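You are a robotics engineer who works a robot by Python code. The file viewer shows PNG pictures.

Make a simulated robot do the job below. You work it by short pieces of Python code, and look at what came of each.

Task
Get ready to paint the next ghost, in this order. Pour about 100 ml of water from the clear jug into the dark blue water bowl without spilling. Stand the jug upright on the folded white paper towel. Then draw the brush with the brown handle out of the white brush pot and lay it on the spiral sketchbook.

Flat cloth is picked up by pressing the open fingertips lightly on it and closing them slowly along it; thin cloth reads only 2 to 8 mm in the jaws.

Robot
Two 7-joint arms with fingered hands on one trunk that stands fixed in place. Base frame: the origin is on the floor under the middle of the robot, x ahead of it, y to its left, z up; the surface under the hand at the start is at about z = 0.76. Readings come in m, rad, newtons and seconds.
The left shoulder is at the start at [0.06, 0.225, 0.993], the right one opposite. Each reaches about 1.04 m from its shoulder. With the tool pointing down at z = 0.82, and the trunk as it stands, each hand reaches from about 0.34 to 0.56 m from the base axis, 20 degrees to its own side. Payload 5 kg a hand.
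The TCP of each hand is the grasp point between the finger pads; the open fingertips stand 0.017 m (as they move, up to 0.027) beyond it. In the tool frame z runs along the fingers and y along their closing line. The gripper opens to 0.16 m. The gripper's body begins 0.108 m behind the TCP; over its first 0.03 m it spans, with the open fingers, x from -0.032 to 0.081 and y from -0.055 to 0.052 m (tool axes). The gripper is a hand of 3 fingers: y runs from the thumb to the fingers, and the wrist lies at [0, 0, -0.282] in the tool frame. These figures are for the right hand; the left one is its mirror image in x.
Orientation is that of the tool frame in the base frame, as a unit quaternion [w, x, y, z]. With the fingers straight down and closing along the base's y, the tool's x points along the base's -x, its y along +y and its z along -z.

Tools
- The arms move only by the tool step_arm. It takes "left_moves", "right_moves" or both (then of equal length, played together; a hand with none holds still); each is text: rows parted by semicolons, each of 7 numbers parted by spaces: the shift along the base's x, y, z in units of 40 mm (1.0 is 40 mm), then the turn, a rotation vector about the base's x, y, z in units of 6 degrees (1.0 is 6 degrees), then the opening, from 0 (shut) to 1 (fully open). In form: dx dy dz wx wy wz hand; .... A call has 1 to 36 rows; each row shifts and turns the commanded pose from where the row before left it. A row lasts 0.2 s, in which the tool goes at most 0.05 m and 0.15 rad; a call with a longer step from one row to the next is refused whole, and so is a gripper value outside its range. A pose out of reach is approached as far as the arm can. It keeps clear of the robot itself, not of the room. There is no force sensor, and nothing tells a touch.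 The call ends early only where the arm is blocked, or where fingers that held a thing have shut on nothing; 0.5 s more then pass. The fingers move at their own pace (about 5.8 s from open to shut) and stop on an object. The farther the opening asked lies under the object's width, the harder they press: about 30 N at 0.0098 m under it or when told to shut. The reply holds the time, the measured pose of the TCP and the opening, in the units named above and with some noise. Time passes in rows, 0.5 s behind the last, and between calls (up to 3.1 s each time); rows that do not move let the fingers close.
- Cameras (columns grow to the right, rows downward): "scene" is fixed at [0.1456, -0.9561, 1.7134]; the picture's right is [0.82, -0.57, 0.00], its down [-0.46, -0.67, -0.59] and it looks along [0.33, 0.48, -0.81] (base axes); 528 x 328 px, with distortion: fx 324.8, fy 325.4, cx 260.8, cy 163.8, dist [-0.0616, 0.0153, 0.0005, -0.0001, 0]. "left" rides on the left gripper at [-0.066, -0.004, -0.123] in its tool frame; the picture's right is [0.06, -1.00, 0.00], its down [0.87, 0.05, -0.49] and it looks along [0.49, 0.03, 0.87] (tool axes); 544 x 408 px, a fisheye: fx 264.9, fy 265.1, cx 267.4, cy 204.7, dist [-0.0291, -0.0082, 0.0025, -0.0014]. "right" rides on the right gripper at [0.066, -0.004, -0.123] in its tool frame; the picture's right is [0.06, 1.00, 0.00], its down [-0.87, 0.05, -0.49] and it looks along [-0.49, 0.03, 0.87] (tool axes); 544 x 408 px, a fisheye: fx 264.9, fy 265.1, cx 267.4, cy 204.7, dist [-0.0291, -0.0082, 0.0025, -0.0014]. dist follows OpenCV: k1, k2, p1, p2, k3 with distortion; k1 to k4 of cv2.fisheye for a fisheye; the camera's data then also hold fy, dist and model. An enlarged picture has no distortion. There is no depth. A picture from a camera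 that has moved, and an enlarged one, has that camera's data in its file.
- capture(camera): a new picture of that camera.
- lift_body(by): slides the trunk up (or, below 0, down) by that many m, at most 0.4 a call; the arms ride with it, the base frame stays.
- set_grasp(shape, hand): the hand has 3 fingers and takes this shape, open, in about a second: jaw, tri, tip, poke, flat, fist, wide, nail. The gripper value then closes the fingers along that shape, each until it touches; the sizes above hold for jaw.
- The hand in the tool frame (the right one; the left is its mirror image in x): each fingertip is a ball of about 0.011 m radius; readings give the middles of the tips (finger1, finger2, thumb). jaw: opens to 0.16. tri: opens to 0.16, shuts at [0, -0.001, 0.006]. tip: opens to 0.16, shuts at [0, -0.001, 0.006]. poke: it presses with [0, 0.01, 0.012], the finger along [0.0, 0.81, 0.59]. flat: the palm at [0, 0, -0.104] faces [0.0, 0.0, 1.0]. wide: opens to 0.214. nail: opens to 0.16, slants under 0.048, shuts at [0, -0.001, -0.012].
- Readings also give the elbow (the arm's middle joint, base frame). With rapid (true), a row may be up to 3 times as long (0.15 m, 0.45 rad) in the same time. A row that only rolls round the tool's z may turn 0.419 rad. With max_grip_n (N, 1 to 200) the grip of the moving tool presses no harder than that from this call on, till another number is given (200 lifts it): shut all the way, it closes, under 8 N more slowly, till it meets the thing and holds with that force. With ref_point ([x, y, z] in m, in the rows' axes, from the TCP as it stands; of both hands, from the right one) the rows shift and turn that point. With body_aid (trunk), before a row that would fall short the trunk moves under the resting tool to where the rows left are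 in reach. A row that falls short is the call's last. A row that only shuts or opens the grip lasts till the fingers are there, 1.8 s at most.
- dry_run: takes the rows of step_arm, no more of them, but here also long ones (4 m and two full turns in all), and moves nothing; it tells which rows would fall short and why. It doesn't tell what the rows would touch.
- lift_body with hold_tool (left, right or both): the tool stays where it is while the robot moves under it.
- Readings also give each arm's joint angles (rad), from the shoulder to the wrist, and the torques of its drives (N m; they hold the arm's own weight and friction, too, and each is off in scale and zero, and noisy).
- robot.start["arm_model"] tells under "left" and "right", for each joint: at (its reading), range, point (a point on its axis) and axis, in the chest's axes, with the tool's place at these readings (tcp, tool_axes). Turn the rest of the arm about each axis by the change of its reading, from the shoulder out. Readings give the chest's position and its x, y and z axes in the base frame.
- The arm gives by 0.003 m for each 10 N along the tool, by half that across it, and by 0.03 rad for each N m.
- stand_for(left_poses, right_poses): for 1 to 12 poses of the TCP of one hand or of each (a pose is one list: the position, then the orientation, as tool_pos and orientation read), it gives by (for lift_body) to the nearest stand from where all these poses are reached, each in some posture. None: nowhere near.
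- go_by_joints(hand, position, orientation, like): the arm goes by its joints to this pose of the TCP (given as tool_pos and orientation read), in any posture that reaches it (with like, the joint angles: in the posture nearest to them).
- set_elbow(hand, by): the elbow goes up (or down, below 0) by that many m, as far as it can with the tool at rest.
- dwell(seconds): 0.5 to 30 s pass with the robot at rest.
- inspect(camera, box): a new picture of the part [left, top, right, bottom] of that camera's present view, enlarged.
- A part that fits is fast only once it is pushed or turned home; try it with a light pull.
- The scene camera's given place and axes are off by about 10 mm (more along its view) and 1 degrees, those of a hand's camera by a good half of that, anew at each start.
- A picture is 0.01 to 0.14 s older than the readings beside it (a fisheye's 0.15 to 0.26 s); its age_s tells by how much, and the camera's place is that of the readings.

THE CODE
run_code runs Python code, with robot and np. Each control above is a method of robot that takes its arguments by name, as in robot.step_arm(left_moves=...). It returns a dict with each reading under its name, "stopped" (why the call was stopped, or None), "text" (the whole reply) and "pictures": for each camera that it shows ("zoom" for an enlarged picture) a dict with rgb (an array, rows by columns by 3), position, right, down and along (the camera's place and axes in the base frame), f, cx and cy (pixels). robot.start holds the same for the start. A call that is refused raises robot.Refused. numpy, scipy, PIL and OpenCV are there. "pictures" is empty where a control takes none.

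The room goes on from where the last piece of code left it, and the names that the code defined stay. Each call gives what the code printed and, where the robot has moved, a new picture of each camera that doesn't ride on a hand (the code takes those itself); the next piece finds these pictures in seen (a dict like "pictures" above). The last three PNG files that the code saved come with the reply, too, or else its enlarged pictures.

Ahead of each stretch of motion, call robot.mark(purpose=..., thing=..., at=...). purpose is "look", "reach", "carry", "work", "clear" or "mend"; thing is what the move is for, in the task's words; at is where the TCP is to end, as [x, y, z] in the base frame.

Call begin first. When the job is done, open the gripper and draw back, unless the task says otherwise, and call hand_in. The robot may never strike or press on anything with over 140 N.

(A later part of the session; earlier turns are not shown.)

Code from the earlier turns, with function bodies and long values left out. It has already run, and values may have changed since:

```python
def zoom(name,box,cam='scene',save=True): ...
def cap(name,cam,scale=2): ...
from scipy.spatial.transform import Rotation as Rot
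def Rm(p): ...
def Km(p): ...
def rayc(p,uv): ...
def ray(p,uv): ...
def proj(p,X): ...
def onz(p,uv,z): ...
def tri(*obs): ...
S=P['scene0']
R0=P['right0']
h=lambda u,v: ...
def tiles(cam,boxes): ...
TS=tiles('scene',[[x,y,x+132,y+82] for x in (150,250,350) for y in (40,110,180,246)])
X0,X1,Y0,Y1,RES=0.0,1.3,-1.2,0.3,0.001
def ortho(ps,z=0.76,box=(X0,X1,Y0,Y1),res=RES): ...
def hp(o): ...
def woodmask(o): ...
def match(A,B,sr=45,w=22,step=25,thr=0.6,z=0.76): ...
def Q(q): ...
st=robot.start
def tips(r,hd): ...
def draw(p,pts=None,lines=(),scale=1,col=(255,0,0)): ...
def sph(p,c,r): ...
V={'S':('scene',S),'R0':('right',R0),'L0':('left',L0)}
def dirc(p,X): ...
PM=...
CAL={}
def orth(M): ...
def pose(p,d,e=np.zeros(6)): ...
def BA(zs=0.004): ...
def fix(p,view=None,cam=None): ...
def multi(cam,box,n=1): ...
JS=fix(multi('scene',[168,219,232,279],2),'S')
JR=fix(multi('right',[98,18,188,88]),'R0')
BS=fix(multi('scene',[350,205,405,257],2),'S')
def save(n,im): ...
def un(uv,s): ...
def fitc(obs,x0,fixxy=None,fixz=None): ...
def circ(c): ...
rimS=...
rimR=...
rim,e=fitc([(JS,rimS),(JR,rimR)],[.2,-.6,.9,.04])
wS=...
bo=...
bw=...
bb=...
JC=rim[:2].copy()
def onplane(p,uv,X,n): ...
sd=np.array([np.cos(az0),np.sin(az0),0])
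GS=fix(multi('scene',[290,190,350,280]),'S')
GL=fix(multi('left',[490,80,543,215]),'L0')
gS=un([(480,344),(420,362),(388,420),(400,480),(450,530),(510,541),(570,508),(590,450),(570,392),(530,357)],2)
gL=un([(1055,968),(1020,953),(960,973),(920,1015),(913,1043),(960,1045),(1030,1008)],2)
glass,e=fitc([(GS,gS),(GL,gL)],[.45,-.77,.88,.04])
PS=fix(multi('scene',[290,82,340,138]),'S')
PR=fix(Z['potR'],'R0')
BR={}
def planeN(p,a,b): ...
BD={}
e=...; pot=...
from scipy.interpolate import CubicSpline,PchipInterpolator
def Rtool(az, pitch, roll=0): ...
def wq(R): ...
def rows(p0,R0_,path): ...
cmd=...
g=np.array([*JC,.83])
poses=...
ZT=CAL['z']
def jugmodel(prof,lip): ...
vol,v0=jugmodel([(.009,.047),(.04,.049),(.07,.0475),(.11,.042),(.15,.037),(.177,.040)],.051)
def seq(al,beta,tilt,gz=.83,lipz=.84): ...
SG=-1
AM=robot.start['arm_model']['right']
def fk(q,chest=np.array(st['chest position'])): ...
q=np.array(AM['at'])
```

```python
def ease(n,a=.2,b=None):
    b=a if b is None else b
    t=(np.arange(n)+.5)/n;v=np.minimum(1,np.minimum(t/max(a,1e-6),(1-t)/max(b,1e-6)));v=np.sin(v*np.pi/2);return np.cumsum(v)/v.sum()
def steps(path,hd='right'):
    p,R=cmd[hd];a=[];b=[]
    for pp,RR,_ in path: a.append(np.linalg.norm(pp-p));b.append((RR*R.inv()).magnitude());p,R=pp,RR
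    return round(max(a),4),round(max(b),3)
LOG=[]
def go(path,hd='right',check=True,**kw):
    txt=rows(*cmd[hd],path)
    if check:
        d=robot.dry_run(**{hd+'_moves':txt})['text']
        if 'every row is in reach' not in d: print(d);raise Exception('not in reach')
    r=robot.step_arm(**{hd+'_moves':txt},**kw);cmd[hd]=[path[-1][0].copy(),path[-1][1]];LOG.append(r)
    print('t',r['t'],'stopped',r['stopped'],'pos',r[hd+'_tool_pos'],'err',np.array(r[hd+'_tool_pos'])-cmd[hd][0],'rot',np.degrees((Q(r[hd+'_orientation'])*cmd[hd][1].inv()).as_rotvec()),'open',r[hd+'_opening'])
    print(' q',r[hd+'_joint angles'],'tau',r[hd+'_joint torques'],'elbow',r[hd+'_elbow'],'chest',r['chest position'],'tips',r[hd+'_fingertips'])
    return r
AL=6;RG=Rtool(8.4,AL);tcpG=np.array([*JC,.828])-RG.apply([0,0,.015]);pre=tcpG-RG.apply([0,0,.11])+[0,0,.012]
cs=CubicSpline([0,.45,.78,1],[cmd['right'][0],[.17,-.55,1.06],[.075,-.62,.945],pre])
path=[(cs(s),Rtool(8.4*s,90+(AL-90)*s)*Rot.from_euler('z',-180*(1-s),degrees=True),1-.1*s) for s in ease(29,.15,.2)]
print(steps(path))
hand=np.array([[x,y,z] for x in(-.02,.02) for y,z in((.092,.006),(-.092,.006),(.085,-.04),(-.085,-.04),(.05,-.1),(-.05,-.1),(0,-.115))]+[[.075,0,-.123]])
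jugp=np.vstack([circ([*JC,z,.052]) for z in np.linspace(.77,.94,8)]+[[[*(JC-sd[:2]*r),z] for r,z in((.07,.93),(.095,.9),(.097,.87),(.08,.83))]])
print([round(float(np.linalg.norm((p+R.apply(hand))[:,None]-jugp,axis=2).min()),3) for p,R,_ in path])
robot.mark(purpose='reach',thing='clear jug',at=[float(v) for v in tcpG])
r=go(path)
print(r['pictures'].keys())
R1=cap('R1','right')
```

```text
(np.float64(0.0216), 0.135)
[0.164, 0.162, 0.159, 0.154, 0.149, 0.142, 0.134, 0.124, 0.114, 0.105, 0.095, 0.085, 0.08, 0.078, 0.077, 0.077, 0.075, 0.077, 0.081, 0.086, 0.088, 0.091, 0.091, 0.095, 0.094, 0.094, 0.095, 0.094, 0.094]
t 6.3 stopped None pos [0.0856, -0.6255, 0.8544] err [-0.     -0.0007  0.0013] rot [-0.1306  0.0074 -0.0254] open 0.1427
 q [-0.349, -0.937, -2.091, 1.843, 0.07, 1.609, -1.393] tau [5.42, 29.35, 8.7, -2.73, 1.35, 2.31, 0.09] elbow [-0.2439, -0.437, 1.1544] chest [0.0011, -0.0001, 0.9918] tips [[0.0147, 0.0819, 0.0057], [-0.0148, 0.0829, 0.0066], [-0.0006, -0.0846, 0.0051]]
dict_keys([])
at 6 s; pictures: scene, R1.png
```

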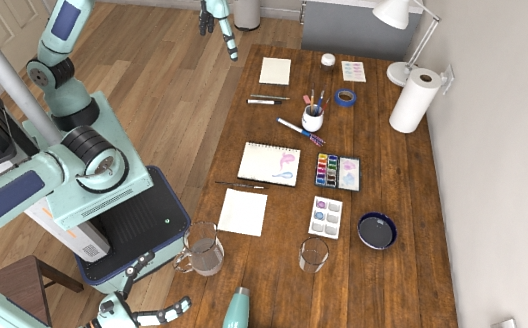

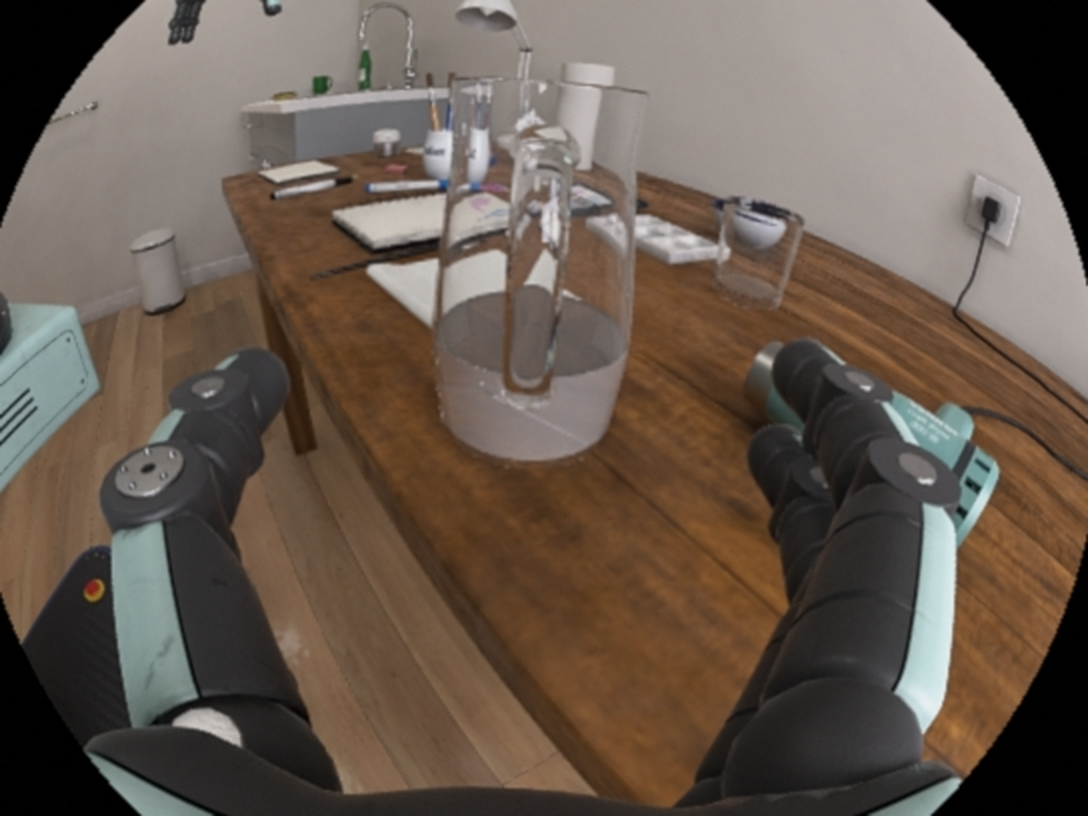

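```python
TR1=tiles('right',[[120,100,230,210],[170,190,290,310],[270,190,390,310],[300,100,400,200],[390,110,490,210],[230,280,350,400]])
print([np.abs(p['position']-R1['position']).max() for p in TR1])
OSf=ortho([fix(p,'S') for p in TS],ZT)
def addview(name,base,T,ref=None,sr=14):
    O=ortho([fix(p,cam='right') for p in T],ZT);bf=fix(base,cam='right')
    m=match(O,OSf,sr=sr,w=18,step=14,thr=.6,z=ZT);print(len(m),np.percentile(m[:,3:5]-m[:,:2],[5,25,50,75,95],axis=0).T)
    V[name]=('right',base);PM.append((name,'S',dirc(bf,m[:,:3]),dirc(Sf0,m[:,3:6])));return O
Sf0=fix(S,'S')
O=addview('R1',R1,TR1);BA()
J1=fix(multi('right',[200,30,340,240]),'R1');B1=fix(multi('right',[345,90,410,160]),'R1')
save('a',draw(J1,lines=[circ(rim),circ([*JC,.8165,.0487]),circ([*JC,.763,.049])],scale=2));save('b',draw(J1,scale=2));save('c',draw(B1,lines=[circ([.6763,-.833,.81,.0604])],scale=2))
```

```text
[np.float64(0.0), np.float64(0.0), np.float64(0.0), np.float64(0.0), np.float64(0.0), np.float64(0.0)]
99 [[0.0068 0.008  0.0102 0.0118 0.0132]
 [0.0007 0.0029 0.0035 0.0081 0.0095]]
{'scene': array([ 0.0049,  0.0029, -0.0163, -0.004 ,  0.0052, -0.005 ]), 'right': array([ 0.0033, -0.0028, -0.0067, -0.0027, -0.0066, -0.0065]), 'left': array([ 0.0025, -0.0045,  0.0122, -0.0013,  0.0048,  0.0028])}
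0.7600616223996112
([np.float64(0.1482119478813937), np.float64(0.13213956482791), np.float64(0.14534326003812215), np.float64(0.15521812622940057)], array([2.7147, 1.3004, 0.5043, 1.1025, 0.8549, 0.9305, 0.5735, 0.5173, 0.2826, 0.256 ]))
[0.0011 0.0007 0.0018 0.0004 0.0009 0.0012 0.0005 0.0005 0.0011 0.0015 0.0014 0.0017 0.0011 0.0009 0.0011 0.002  0.0021 0.0023 0.0008]
{'S': array([ 0.,  0., -0., -0.,  0., -0.]), 'R0': array([ 0.0001,  0.0004, -0.0002, -0.0005, -0.0005,  0.0006]), 'L0': array([ 0.    , -0.0001,  0.0001, -0.0001,  0.0002,  0.0001]), 'R1': array([-0.0001, -0.0005,  0.0001,  0.0003,  0.0002, -0.0009])}
at 6 s; pictures: a.png, b.png, c.png
```

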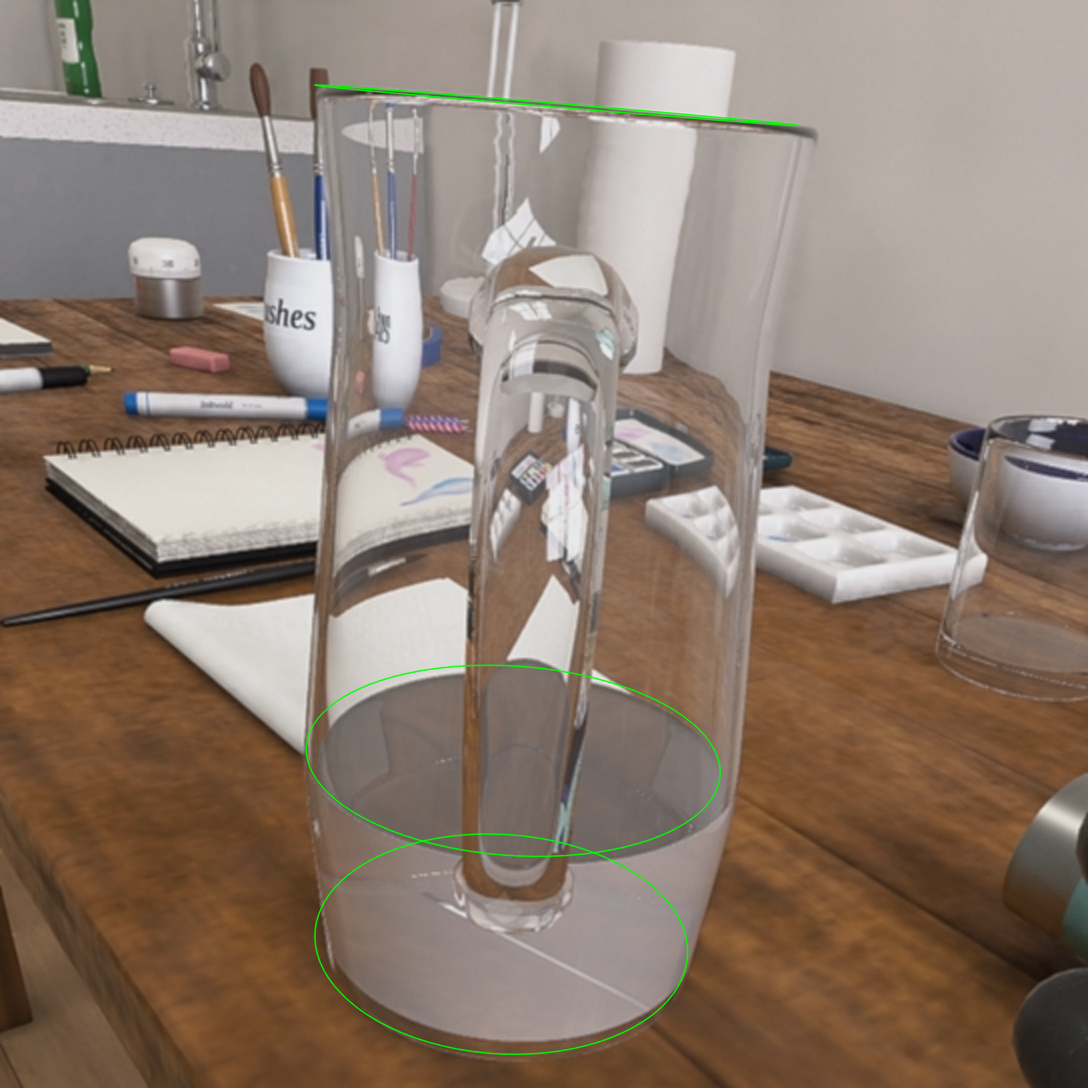

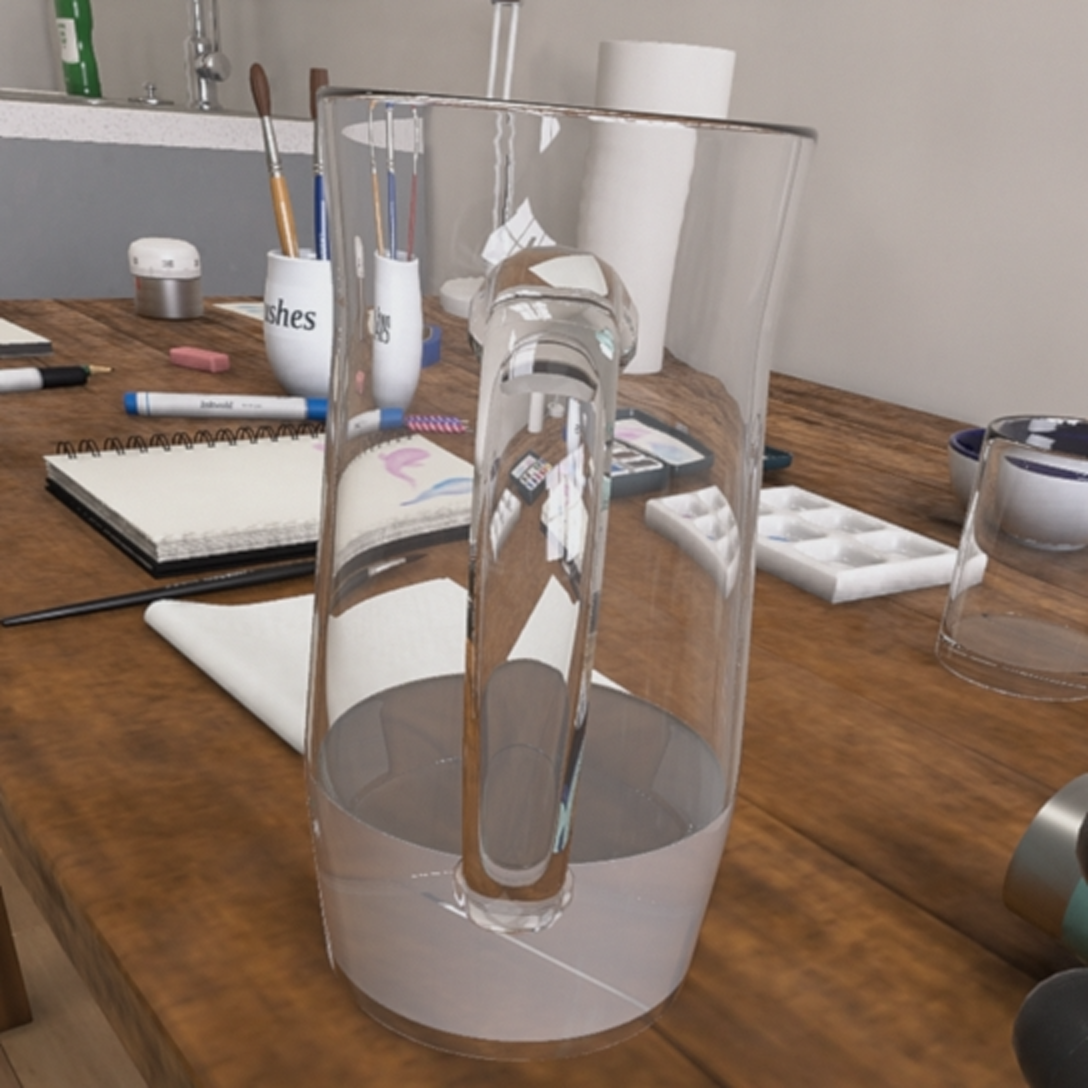

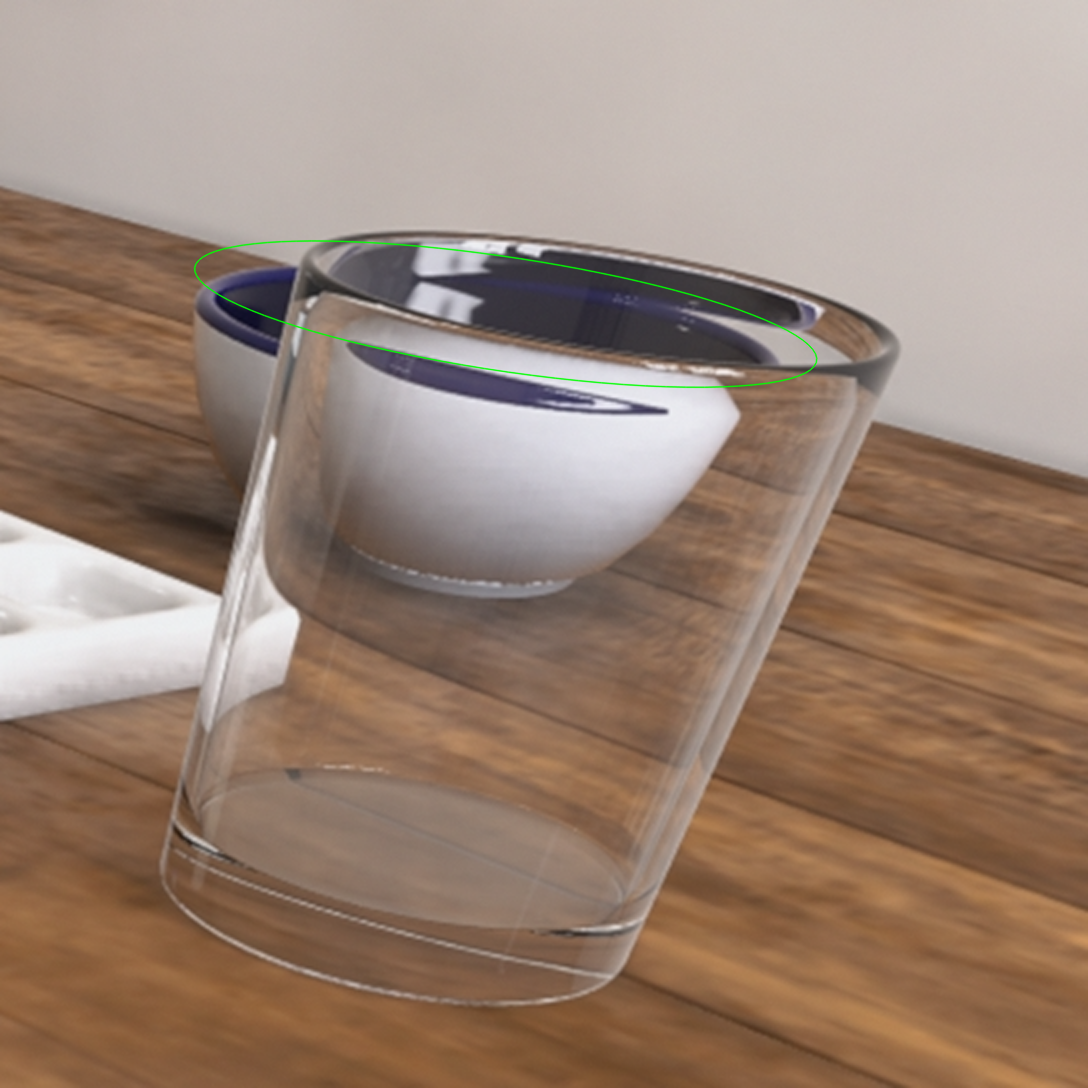

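```python
ZT=CAL['z']
JS,BS,GS,PS=[fix(p,'S') for p in(JS,BS,GS,PS)];JR,PR=fix(JR,'R0'),fix(PR,'R0');Sf,R0f=fix(S,'S'),fix(R0,'R0')
rim,e=fitc([(JS,rimS),(JR,rimR)],rim);print('rim',rim,e);JC=rim[:2].copy()
lip,e=tri((JS,un((1052,85),3)),(JR,un((505,930),2)));az0=np.arctan2(*(lip[:2]-JC)[::-1]);print('lip',lip,np.degrees(az0),np.linalg.norm(lip[:2]-JC))
w1=un([(322,770),(345,812),(400,843),(450,858),(600,861),(680,840),(725,808),(360,702),(440,676),(620,692),(690,730)],2)
print('water',fitc([(J1,w1)],rim,fixxy=JC),fitc([(J1,w1),(JS,wS)],[*JC,.81,.05]))
print('floor',fitc([(J1,un([(352,985),(390,1012),(450,1035),(520,1042),(600,1033),(660,1007),(683,980)],2))],[*JC,.77,.05],fixxy=JC))
print('base',fitc([(J1,un([(360,1010),(410,1043),(480,1059),(540,1061),(610,1048),(660,1022)],2))],[*JC,.77,.05],fixxy=JC))
def sil(p,uv,c):
    d=ray(p,uv);o=p['position'];t=((c-o[:2])@d[:,:2].T)/(d[:,:2]**2).sum(1);X=o+d*t[:,None]
    return np.c_[X[:,2]-ZT,np.linalg.norm(X[:,:2]-c,axis=1)]
print(sil(J1,un([(316,95),(320,170),(328,260),(330,330),(326,440),(318,550),(310,660),(305,760),(311,850),(325,940)],2),JC))
print(sil(J1,un([(818,135),(797,210),(779,290),(770,370),(762,470),(754,590),(746,700),(736,800),(716,880),(694,960)],2),JC))
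b1=un([(196,300),(215,277),(255,267),(290,265),(205,320),(235,340),(270,353)],2)
bowl,e=fitc([(BS,bo),(B1,b1)],[.67,-.83,.81,.06]);print('bowl',bowl,e)
wat0,e=fitc([(BS,bw)],bowl,fixxy=bowl[:2]);print(wat0,fitc([(BS,bb)],bowl,fixxy=bowl[:2]))
sd=np.array([np.cos(az0),np.sin(az0),0]);nd=np.array([-sd[1],sd[0],0])
X=onplane(J1,un([(476,450),(612,460),(470,650),(595,655)],2),np.array([*JC,0])-.086*sd,sd);print((X-[*JC,0])@nd,X[:,2])
```

```text
rim [ 0.2066 -0.6092  0.9384  0.0418] 0.2
lip [ 0.2586 -0.6015  0.9386] 8.454423366065662 0.05253058302348183
water (array([ 0.2066, -0.6092,  0.9384,  0.2423]), 0.0) (array([ 0.2066, -0.609 ,  0.8151,  0.0485]), 0.69)
floor (array([ 0.2066, -0.6092,  0.7677,  0.0481]), 0.28)
base (array([ 0.2066, -0.6092,  0.7621,  0.0484]), 0.35)
[[0.1785 0.0431]
 [0.1681 0.0429]
 [0.1546 0.042 ]
 [0.1434 0.042 ]
 [0.1242 0.0435]
 [0.103  0.0459]
 [0.0794 0.0485]
 [0.0556 0.0507]
 [0.0315 0.0504]
 [0.0041 0.0481]]
[[0.1787 0.0427]
 [0.1679 0.0414]
 [0.1556 0.0406]
 [0.1425 0.0415]
 [0.1249 0.0433]
 [0.1016 0.046 ]
 [0.0778 0.0487]
 [0.0535 0.0507]
 [0.0311 0.0497]
 [0.0061 0.0482]]
bowl [ 0.6797 -0.8355  0.8037  0.0616] 1.2
[ 0.6797 -0.8355  0.7836  0.0517] (array([ 0.6797, -0.8355,  0.7707,  0.0308]), 0.55)
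[ 0.0101 -0.0076  0.0099 -0.0081] [0.9026 0.9026 0.8753 0.8759]
at 6 s; pictures: none, as the robot has not moved
```

```python
def os2tool(u,v,y):
    d=dirc(S,[X0+u*RES,Y1-v*RES,.76])[0]@Rm(Sf).T;X=Sf['position']+d*(st['right_tool_pos'][1]+y-Sf['position'][1])/d[1]
    return Q(st['right_orientation']).inv().apply(X-st['right_tool_pos'])
for uv in((597,143),(597,167),(580,232),(325,190),(340,235),(608,85),(632,10)):
    print(uv,[os2tool(*uv,y) for y in(-.02,0,.02)])
prof=[(.0065,.046),(.03,.048),(.046,.0489),(.078,.0466),(.102,.044),(.124,.0414),(.15,.0393),(.1785,.0408)]
vol,v0=jugmodel(prof,.0515);print(v0(.055))
for t in range(62,82,1): print(t,round(vol(t)),round(vol(t,'neck')))
p=multi('scene',[40,240,200,327]);save('a',draw(p,scale=2))
```

```text
(597, 143) [array([-0.038 , -0.0204, -0.1793]), array([-0.0462, -0.0003, -0.162 ]), array([-0.0544,  0.0197, -0.1446])]
(597, 167) [array([-0.0427, -0.0203, -0.1693]), array([-0.0511, -0.0003, -0.1516]), array([-0.0595,  0.0197, -0.1339])]
(580, 232) [array([-0.048 , -0.0203, -0.1399]), array([-0.0566, -0.0002, -0.1211]), array([-0.0652,  0.0198, -0.1023])]
(325, 190) [array([ 0.0867, -0.0203, -0.1587]), array([ 0.0833, -0.0003, -0.1406]), array([ 0.0798,  0.0198, -0.1225])]
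(340, 235) [array([ 0.075 , -0.0203, -0.1379]), array([ 0.0711, -0.0002, -0.119 ]), array([ 0.0672,  0.0198, -0.1001])]
(608, 85) [array([-0.0322, -0.0204, -0.2017]), array([-0.0402, -0.0004, -0.1852]), array([-0.0481,  0.0197, -0.1688])]
(632, 10) [array([-0.0296, -0.0205, -0.2276]), array([-0.0375, -0.0004, -0.2121]), array([-0.0454,  0.0196, -0.1967])]
349.4544007183759
62 503 521
63 477 498
64 451 475
65 425 452
66 400 430
67 374 407
68 349 385
69 324 364
70 299 342
71 275 321
72 252 301
73 229 281
74 207 262
75 186 243
76 165 224
77 145 206
78 126 189
79 108 172
80 91 156
81 75 140
at 6 s; pictures: a.png
```

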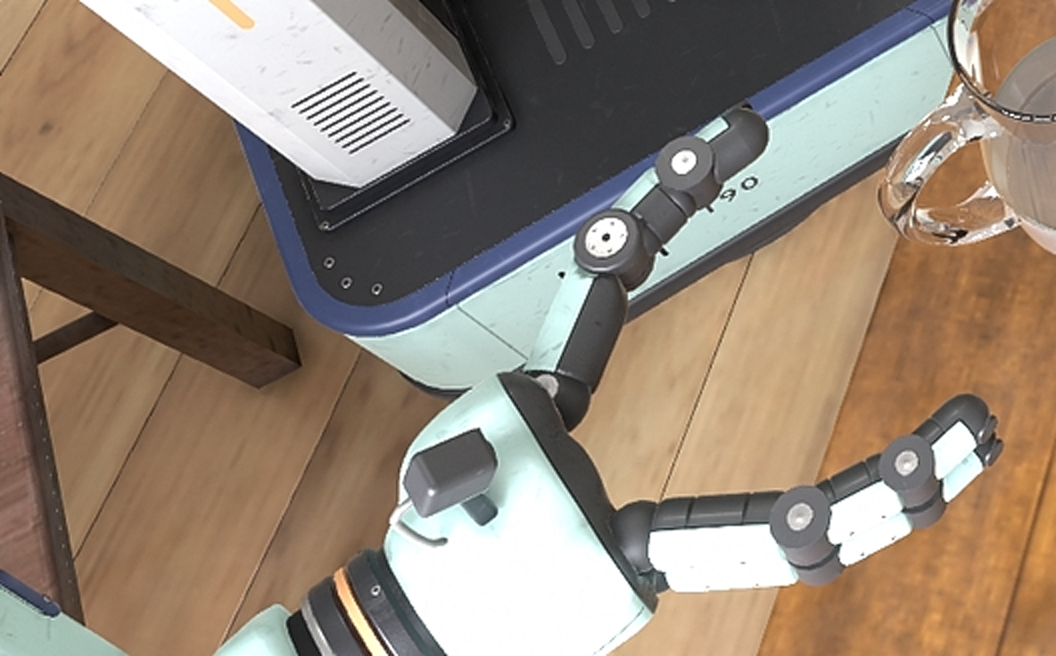

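```python
RG=Rtool(8.45,AL);tcpG=np.array([*JC,ZT+.054])-RG.apply([0,-.0005,.005])
p0=cmd['right'][0]
path=[(p0+(tcpG-p0)*s,RG,.9-.18*s) for s in ease(9,.25,.45)]
robot.mark(purpose='reach',thing='clear jug',at=[float(v) for v in tcpG])
r=go(path)
R2=cap('R2','right')
p=fix(multi('scene',[130,205,250,300]),'S');save('a',draw(p,tips(r,'right'),[circ(rim)],scale=2))
```

```text
t 8.6 stopped None pos [0.1989, -0.6094, 0.8141] err [-0.0029  0.001  -0.0005] rot [-0.1425  0.1688 -0.076 ] open 0.1121
 q [-0.524, -0.963, -2.107, 2.009, 0.325, 1.253, -1.389] tau [5.12, 29.77, 9.76, -0.35, 1.2, 2.06, 0.02] elbow [-0.2155, -0.486, 1.1234] chest [0.0011, -0.0002, 0.9918] tips [[0.0151, 0.0657, 0.0076], [-0.0154, 0.0643, 0.0066], [-0.0003, -0.067, 0.0052]]
at 9 s; pictures: scene, R2.png, a.png
```

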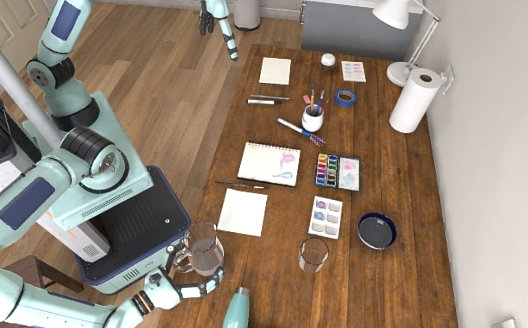

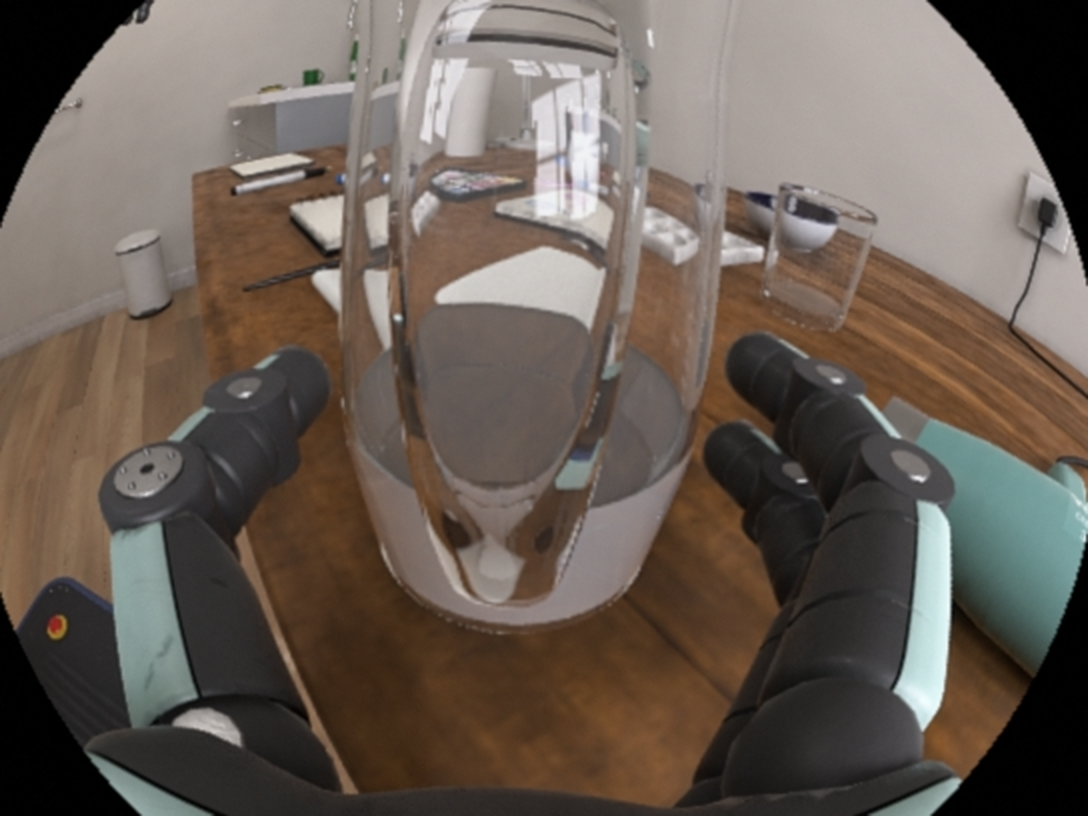

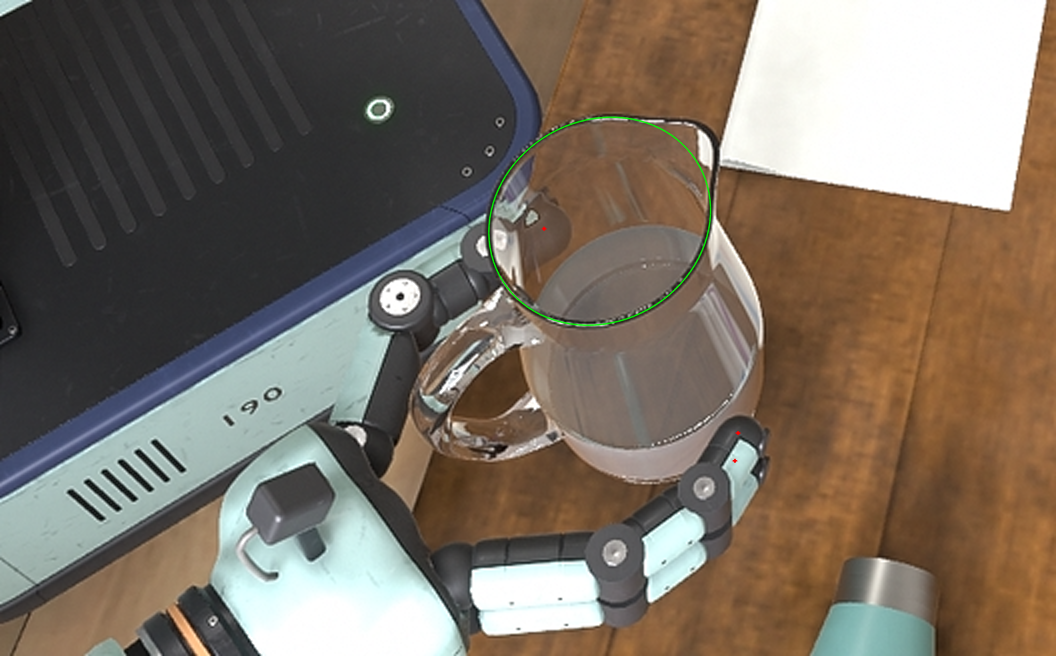

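```python
p0=cmd['right'][0]+sd*.0015
path=[(p0,RG,.69),(p0,RG,0),(p0,RG,0)]
r=go(path,check=False)
R3=cap('R3','right')
p=fix(multi('scene',[130,205,250,300]),'S');save('a',draw(p,tips(r,'right'),[circ(rim)],scale=2))
B3=fix(multi('right',[365,85,425,135]),cam='right');save('b',draw(B3,lines=[circ(bowl)],scale=2))
print(tips(r,'right'),(tips(r,'right')-[*JC,0])@np.c_[sd,nd])
```

```text
t 10.7 stopped None pos [0.2038, -0.6116, 0.8158] err [ 0.0005 -0.0014  0.0012] rot [-0.2041  0.0788  0.1646] open 0.0912
 q [-0.527, -0.962, -2.105, 2.012, 0.328, 1.248, -1.388] tau [5.36, 28.75, 9.47, -0.93, 1.43, 1.97, 0.05] elbow [-0.2193, -0.4862, 1.1241] chest [0.0011, -0.0001, 0.9918] tips [[0.0145, 0.0545, 0.006], [-0.0152, 0.0566, 0.0066], [0.0002, -0.0599, 0.005]]
[[ 0.2194 -0.6643  0.8298]
 [ 0.2172 -0.6669  0.8002]
 [ 0.1998 -0.5516  0.8153]] [[ 0.0045 -0.0564]
 [ 0.002  -0.0586]
 [ 0.0017  0.0579]]
at 11 s; pictures: scene, R3.png, a.png, b.png
```

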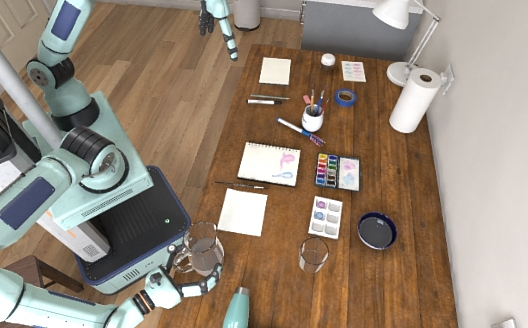

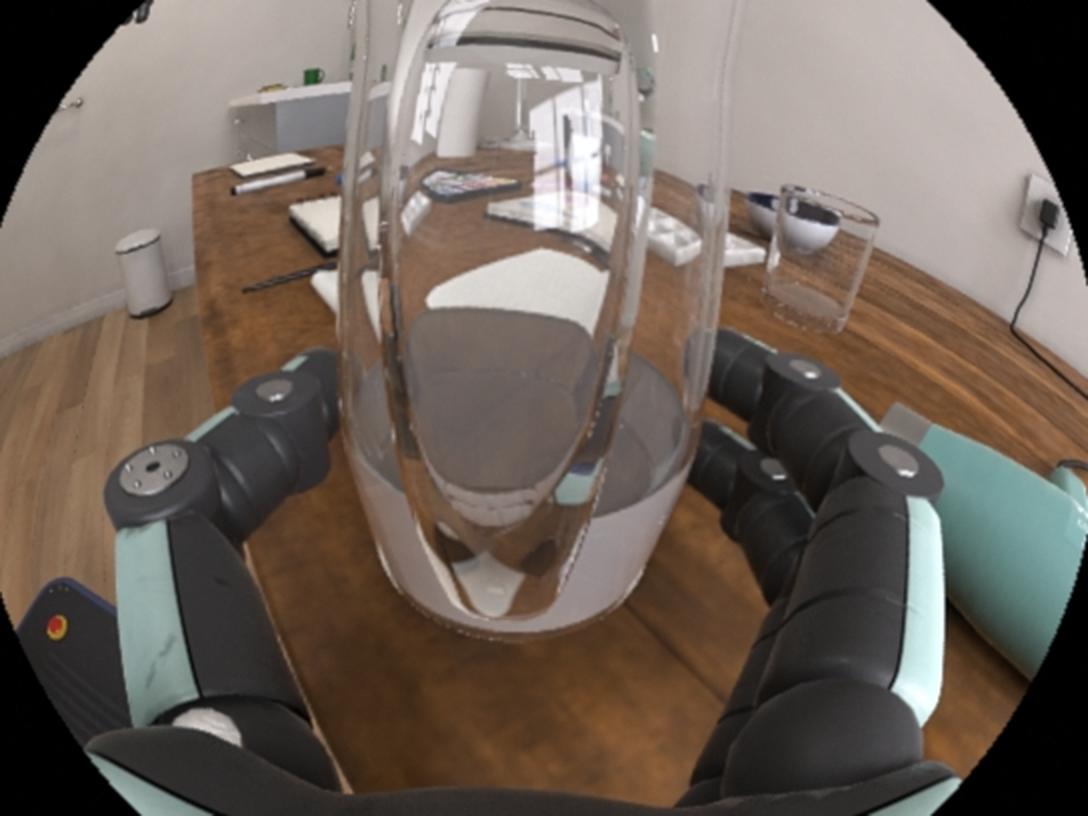

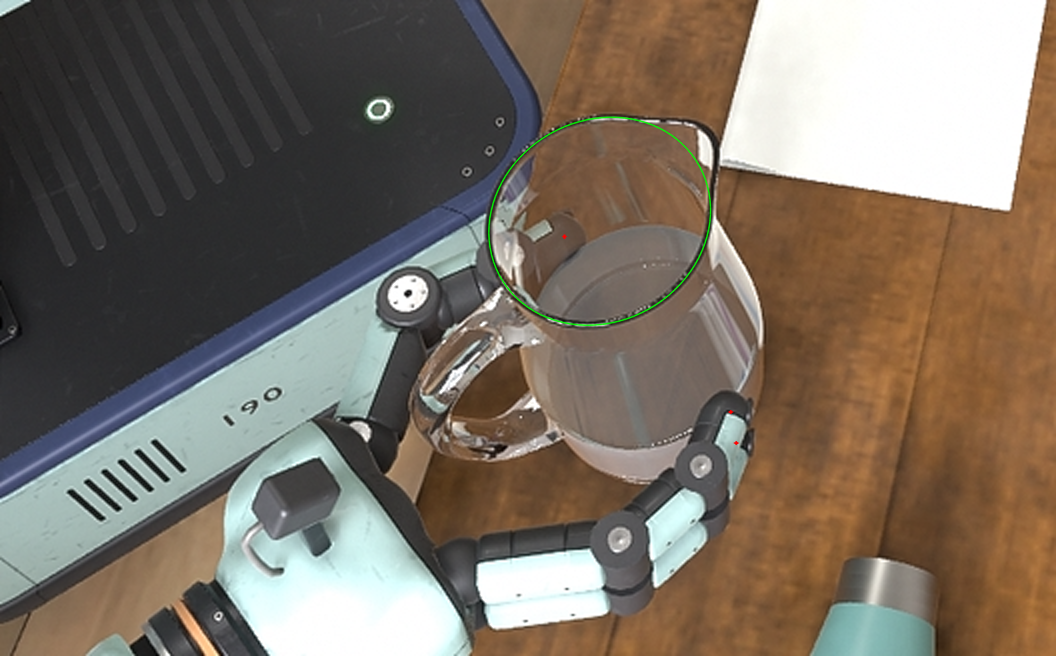

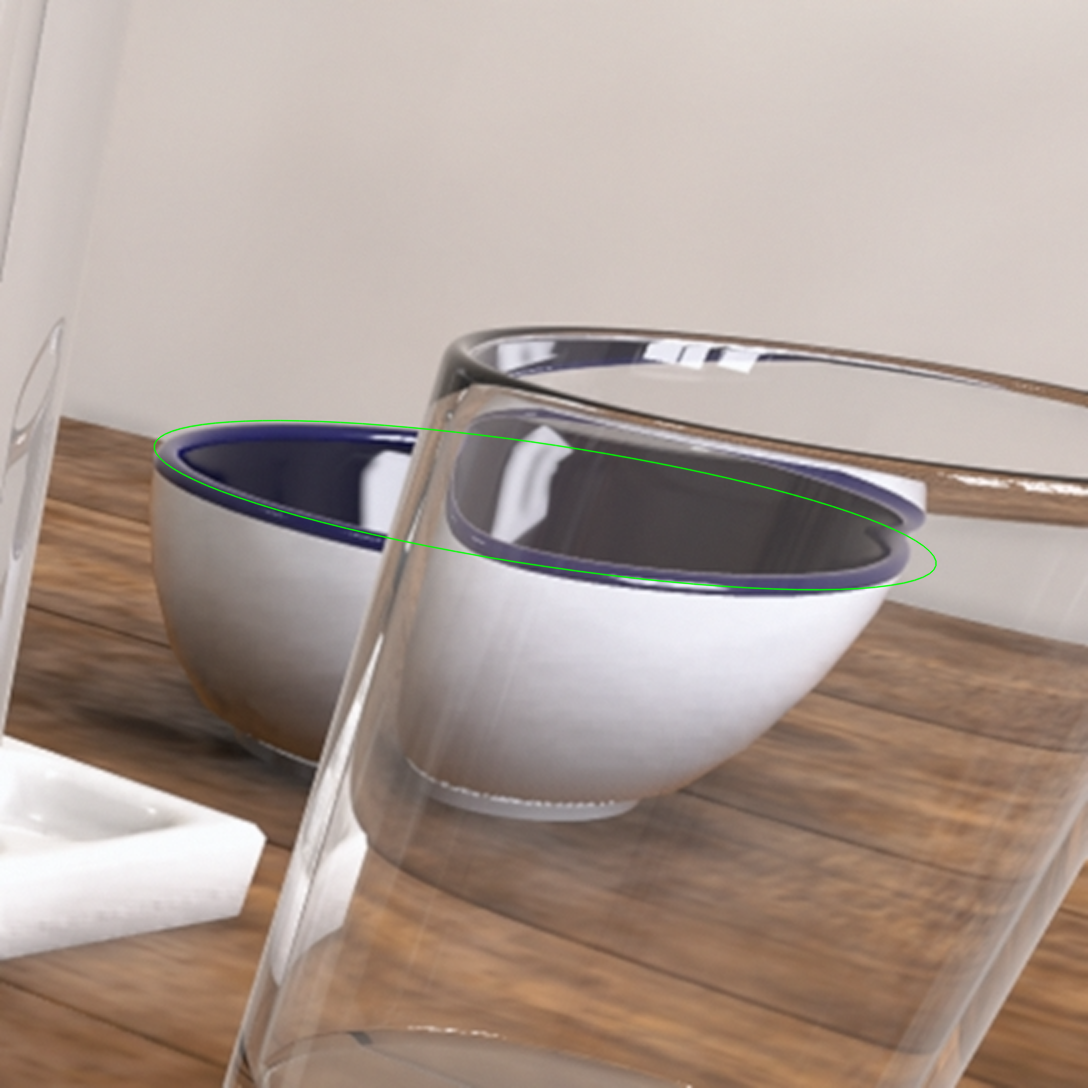

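```python
GP,GR=cmd['right'][0].copy(),cmd['right'][1]
RJ0=Rot.from_euler('z',az0)
Jt_p=GR.inv().apply(np.array([*JC,ZT])-GP);Jt_R=GR.inv()*RJ0     # jug frame in the tool frame
LIP=np.array([.0525,0,.1785])
def tool_for(Jp,JR_): R=JR_*Jt_R.inv();return Jp-R.apply(Jt_p),R
def RJ(az,t): return Rot.from_euler('z',az,degrees=True)*Rot.from_euler('y',t,degrees=True)
BETA=-57;U=np.array([np.cos(np.radians(BETA)),np.sin(np.radians(BETA)),0]);BC=np.array([.680,-.835,0])
def pourpose(t,z,back=.017):
    R=RJ(BETA,t);return tool_for(BC-U*back+[0,0,z]-R.apply(LIP),R)
print(pourpose(62,.868)[0])
robot.mark(purpose='carry',thing='clear jug',at=[float(v) for v in pourpose(62,.868)[0]])
path=[(GP+np.array([.006,0,.035])*s,GR,0) for s in ease(5,.5,.4)]
r=go(path)
R4=cap('R4','right')
def juglines(r):
    R=Q(r['right_orientation']);p=np.array(r['right_tool_pos']);T=lambda X:p+R.apply(Jt_p+Jt_R.apply(X))
    return T([LIP]),[T(circ([0,0,.1784,.0418])),T(circ([0,0,.002,.0484]))]
p=fix(multi('scene',[140,205,240,290]),'S');save('a',draw(p,*juglines(r),scale=2))
```

```text
[ 0.5964 -0.7072  0.8592]
t 12.2 stopped None pos [0.2091, -0.6097, 0.8498] err [-0.0002  0.0005  0.0002] rot [-0.1306  0.0074 -0.0754] open 0.0909
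 q [-0.489, -0.885, -2.054, 2.054, 0.375, 1.267, -1.377] tau [3.83, 28.89, 13.13, -1.24, 2.6, 5.18, 0.07] elbow [-0.2084, -0.4774, 1.1553] chest [0.0015, -0.001, 0.9928] tips [[0.0145, 0.0545, 0.006], [-0.0152, 0.0566, 0.0066], [0.0002, -0.0599, 0.005]]
at 12 s; pictures: scene, R4.png, a.png
```

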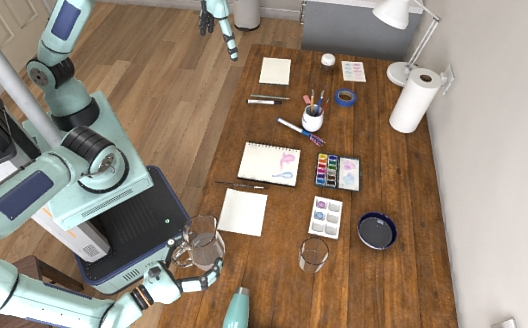

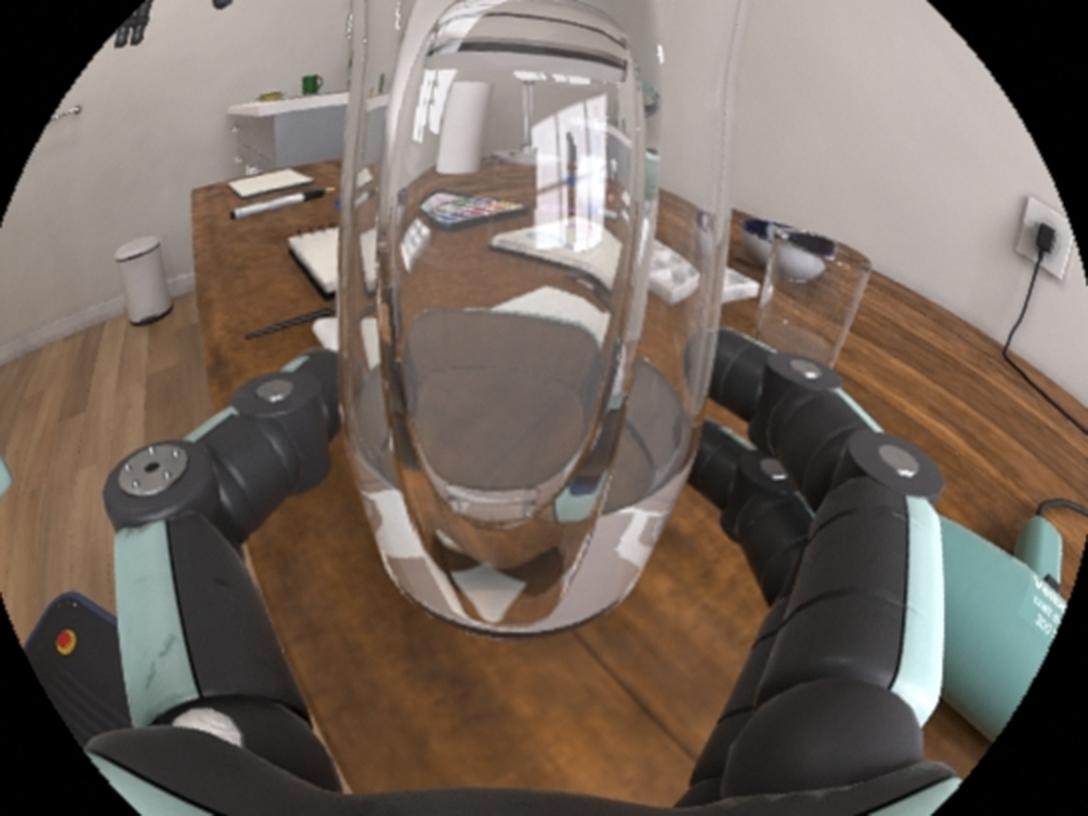

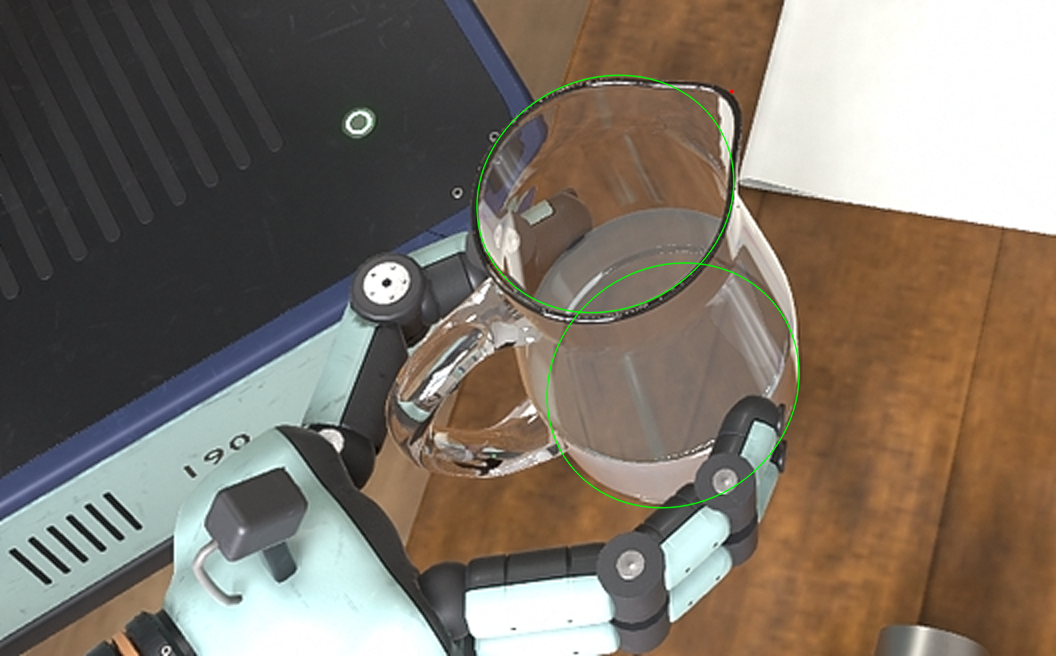

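```python
glass,e=fitc([(GS,gS),(fix(GL,'L0'),gL)],glass);print(glass)
outer=PchipInterpolator([0,.03,.046,.078,.102,.124,.15,.1785],[.048,.050,.051,.0486,.046,.0434,.0413,.043])
jugpts=np.vstack([circ([0,0,z,float(outer(z))])[::3] for z in np.linspace(0,.1785,13)]+[[LIP]])
jugT=Jt_p+Jt_R.apply(jugpts)
fing=[(.056,.006),(.075,-.018),(.083,-.05),(.055,-.078),(.03,-.1)]
handT=np.array([[x,y,z] for x in(-.017,.017) for y,z in fing]+[[0,-y-.004,z] for y,z in fing]+[[-.035,0,-.14]])
gl=np.vstack([circ([glass[0],glass[1],z,.041]) for z in np.linspace(.76,.855,10)]);bl=circ([*BC[:2],.805,.06])
def clear(path):
    from scipy.spatial import cKDTree
    tg,tb=cKDTree(gl),cKDTree(bl)
    for i,(p,R,_) in enumerate(path):
        J=p+R.apply(jugT);H=p+R.apply(handT)
        print(i,p,'tilt %.1f'%np.degrees(np.arccos((R*Jt_R).apply([0,0,1])[2].clip(-1,1))),'glass %.3f %.3f bowl %.3f low %.3f'%(tg.query(J)[0].min(),tg.query(H)[0].min()-.018,tb.query(J)[0].min(),J[:,2].min()),'lip',J[-1])
pe,Re=pourpose(60,.875)
cs=CubicSpline([0,.33,.68,1],[cmd['right'][0],[.365,-.60,.895],[.53,-.64,.90],pe])
tl=PchipInterpolator([0,.3,.65,1],[0,2,24,60]);azf=PchipInterpolator([0,.4,.8,1],[8.45,-22,-52,BETA])
path=[(cs(s),RJ(float(azf(s)),float(tl(s)))*Jt_R.inv(),0) for s in ease(30,.25,.35)]
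print(steps(path));clear(path)
print(robot.dry_run(right_moves=rows(*cmd['right'],path+[(*pourpose(68,.852),0),(*pourpose(74,.836),0),(*pourpose(80,.83),0)]))['text'])
```

```text
[ 0.4594 -0.7872  0.8512  0.0395]
(np.float64(0.0224), 0.089)
0 [ 0.211  -0.6097  0.8504] tilt 0.0 glass 0.211 0.205 bowl 0.408 low 0.796 lip [ 0.2663 -0.6013  0.9744]
1 [ 0.2162 -0.6082  0.8529] tilt 0.0 glass 0.208 0.202 bowl 0.404 low 0.798 lip [ 0.2717 -0.6008  0.9769]
2 [ 0.2248 -0.6061  0.8569] tilt 0.0 glass 0.202 0.197 bowl 0.398 low 0.802 lip [ 0.2805 -0.6002  0.9808]
3 [ 0.2368 -0.6036  0.8619] tilt 0.1 glass 0.194 0.190 bowl 0.389 low 0.807 lip [ 0.293  -0.5999  0.9857]
4 [ 0.2521 -0.6011  0.8676] tilt 0.3 glass 0.184 0.181 bowl 0.377 low 0.813 lip [ 0.3086 -0.6     0.9913]
5 [ 0.2701 -0.5992  0.8735] tilt 0.5 glass 0.173 0.170 bowl 0.363 low 0.819 lip [ 0.3271 -0.601   0.997 ]
6 [ 0.2901 -0.5979  0.8793] tilt 0.8 glass 0.160 0.158 bowl 0.347 low 0.824 lip [ 0.3476 -0.6029  1.0025]
7 [ 0.3113 -0.5975  0.8846] tilt 1.2 glass 0.148 0.145 bowl 0.330 low 0.829 lip [ 0.3692 -0.6059  1.0074]
8 [ 0.3329 -0.5979  0.8893] tilt 1.6 glass 0.135 0.132 bowl 0.312 low 0.833 lip [ 0.3912 -0.6097  1.0116]
9 [ 0.3548 -0.5991  0.8934] tilt 2.1 glass 0.123 0.119 bowl 0.294 low 0.837 lip [ 0.4134 -0.6146  1.0151]
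10 [ 0.3768 -0.6012  0.8967] tilt 3.3 glass 0.113 0.107 bowl 0.277 low 0.839 lip [ 0.4367 -0.6206  1.0173]
11 [ 0.3988 -0.604   0.8995] tilt 5.1 glass 0.103 0.096 bowl 0.260 low 0.841 lip [ 0.4611 -0.6282  1.0179]
12 [ 0.4205 -0.6076  0.9015] tilt 7.6 glass 0.095 0.087 bowl 0.244 low 0.841 lip [ 0.4858 -0.6375  1.017 ]
13 [ 0.4417 -0.6118  0.9029] tilt 10.5 glass 0.088 0.079 bowl 0.228 low 0.840 lip [ 0.5101 -0.6485  1.0146]
14 [ 0.4624 -0.6167  0.9036] tilt 13.8 glass 0.083 0.072 bowl 0.212 low 0.838 lip [ 0.5335 -0.6611  1.0107]
15 [ 0.4822 -0.6223  0.9036] tilt 17.2 glass 0.080 0.068 bowl 0.196 low 0.836 lip [ 0.5553 -0.6749  1.0054]
16 [ 0.501  -0.6284  0.9028] tilt 20.7 glass 0.078 0.064 bowl 0.180 low 0.834 lip [ 0.5753 -0.6895  0.9991]
17 [ 0.5187 -0.6351  0.9014] tilt 24.1 glass 0.078 0.061 bowl 0.165 low 0.831 lip [ 0.5933 -0.7043  0.9917]
18 [ 0.5351 -0.6424  0.8992] tilt 27.6 glass 0.077 0.060 bowl 0.150 low 0.827 lip [ 0.6094 -0.7194  0.9832]
19 [ 0.5499 -0.6501  0.8963] tilt 31.3 glass 0.077 0.059 bowl 0.136 low 0.823 lip [ 0.6239 -0.7346  0.9731]
20 [ 0.5629 -0.6583  0.8927] tilt 35.3 glass 0.078 0.056 bowl 0.122 low 0.818 lip [ 0.6369 -0.7494  0.9615]
21 [ 0.5737 -0.6666  0.8886] tilt 39.4 glass 0.078 0.053 bowl 0.108 low 0.814 lip [ 0.648  -0.7632  0.9488]
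22 [ 0.5821 -0.6747  0.884 ] tilt 43.5 glass 0.077 0.049 bowl 0.096 low 0.809 lip [ 0.6566 -0.7762  0.9354]
23 [ 0.5883 -0.6825  0.8792] tilt 47.4 glass 0.076 0.045 bowl 0.084 low 0.804 lip [ 0.6628 -0.7879  0.922 ]
24 [ 0.5924 -0.6895  0.8746] tilt 50.9 glass 0.074 0.041 bowl 0.073 low 0.800 lip [ 0.6668 -0.798   0.9093]
25 [ 0.5948 -0.6957  0.8703] tilt 54.0 glass 0.073 0.038 bowl 0.064 low 0.797 lip [ 0.6691 -0.8063  0.8978]
26 [ 0.596  -0.7007  0.8666] tilt 56.6 glass 0.071 0.034 bowl 0.056 low 0.794 lip [ 0.6702 -0.8127  0.8882]
27 [ 0.5965 -0.7044  0.8638] tilt 58.5 glass 0.069 0.031 bowl 0.051 low 0.791 lip [ 0.6707 -0.8172  0.881 ]
28 [ 0.5966 -0.7067  0.8621] tilt 59.6 glass 0.068 0.029 bowl 0.047 low 0.790 lip [ 0.6707 -0.8199  0.8765]
29 [ 0.5966 -0.7075  0.8615] tilt 60.0 glass 0.067 0.029 bowl 0.046 low 0.790 lip [ 0.6707 -0.8207  0.875 ]
right hand would fall short: row 13, 18, 19, 20, 21, 22, 23, 24, 25, 27, 31 (row 13: joint 4 at its end (1 is at the shoulder); short by 0.021 m and 0.07 rad; another posture of the arm reaches the last pose; with body_aid the robot looks for a place from which the rows are in reach)
right fingertips at the last pose, as now bent (base frame): [[0.56, -0.753, 0.859], [0.543, -0.729, 0.857], [0.648, -0.678, 0.858]]
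at 12 s; pictures: scene
```

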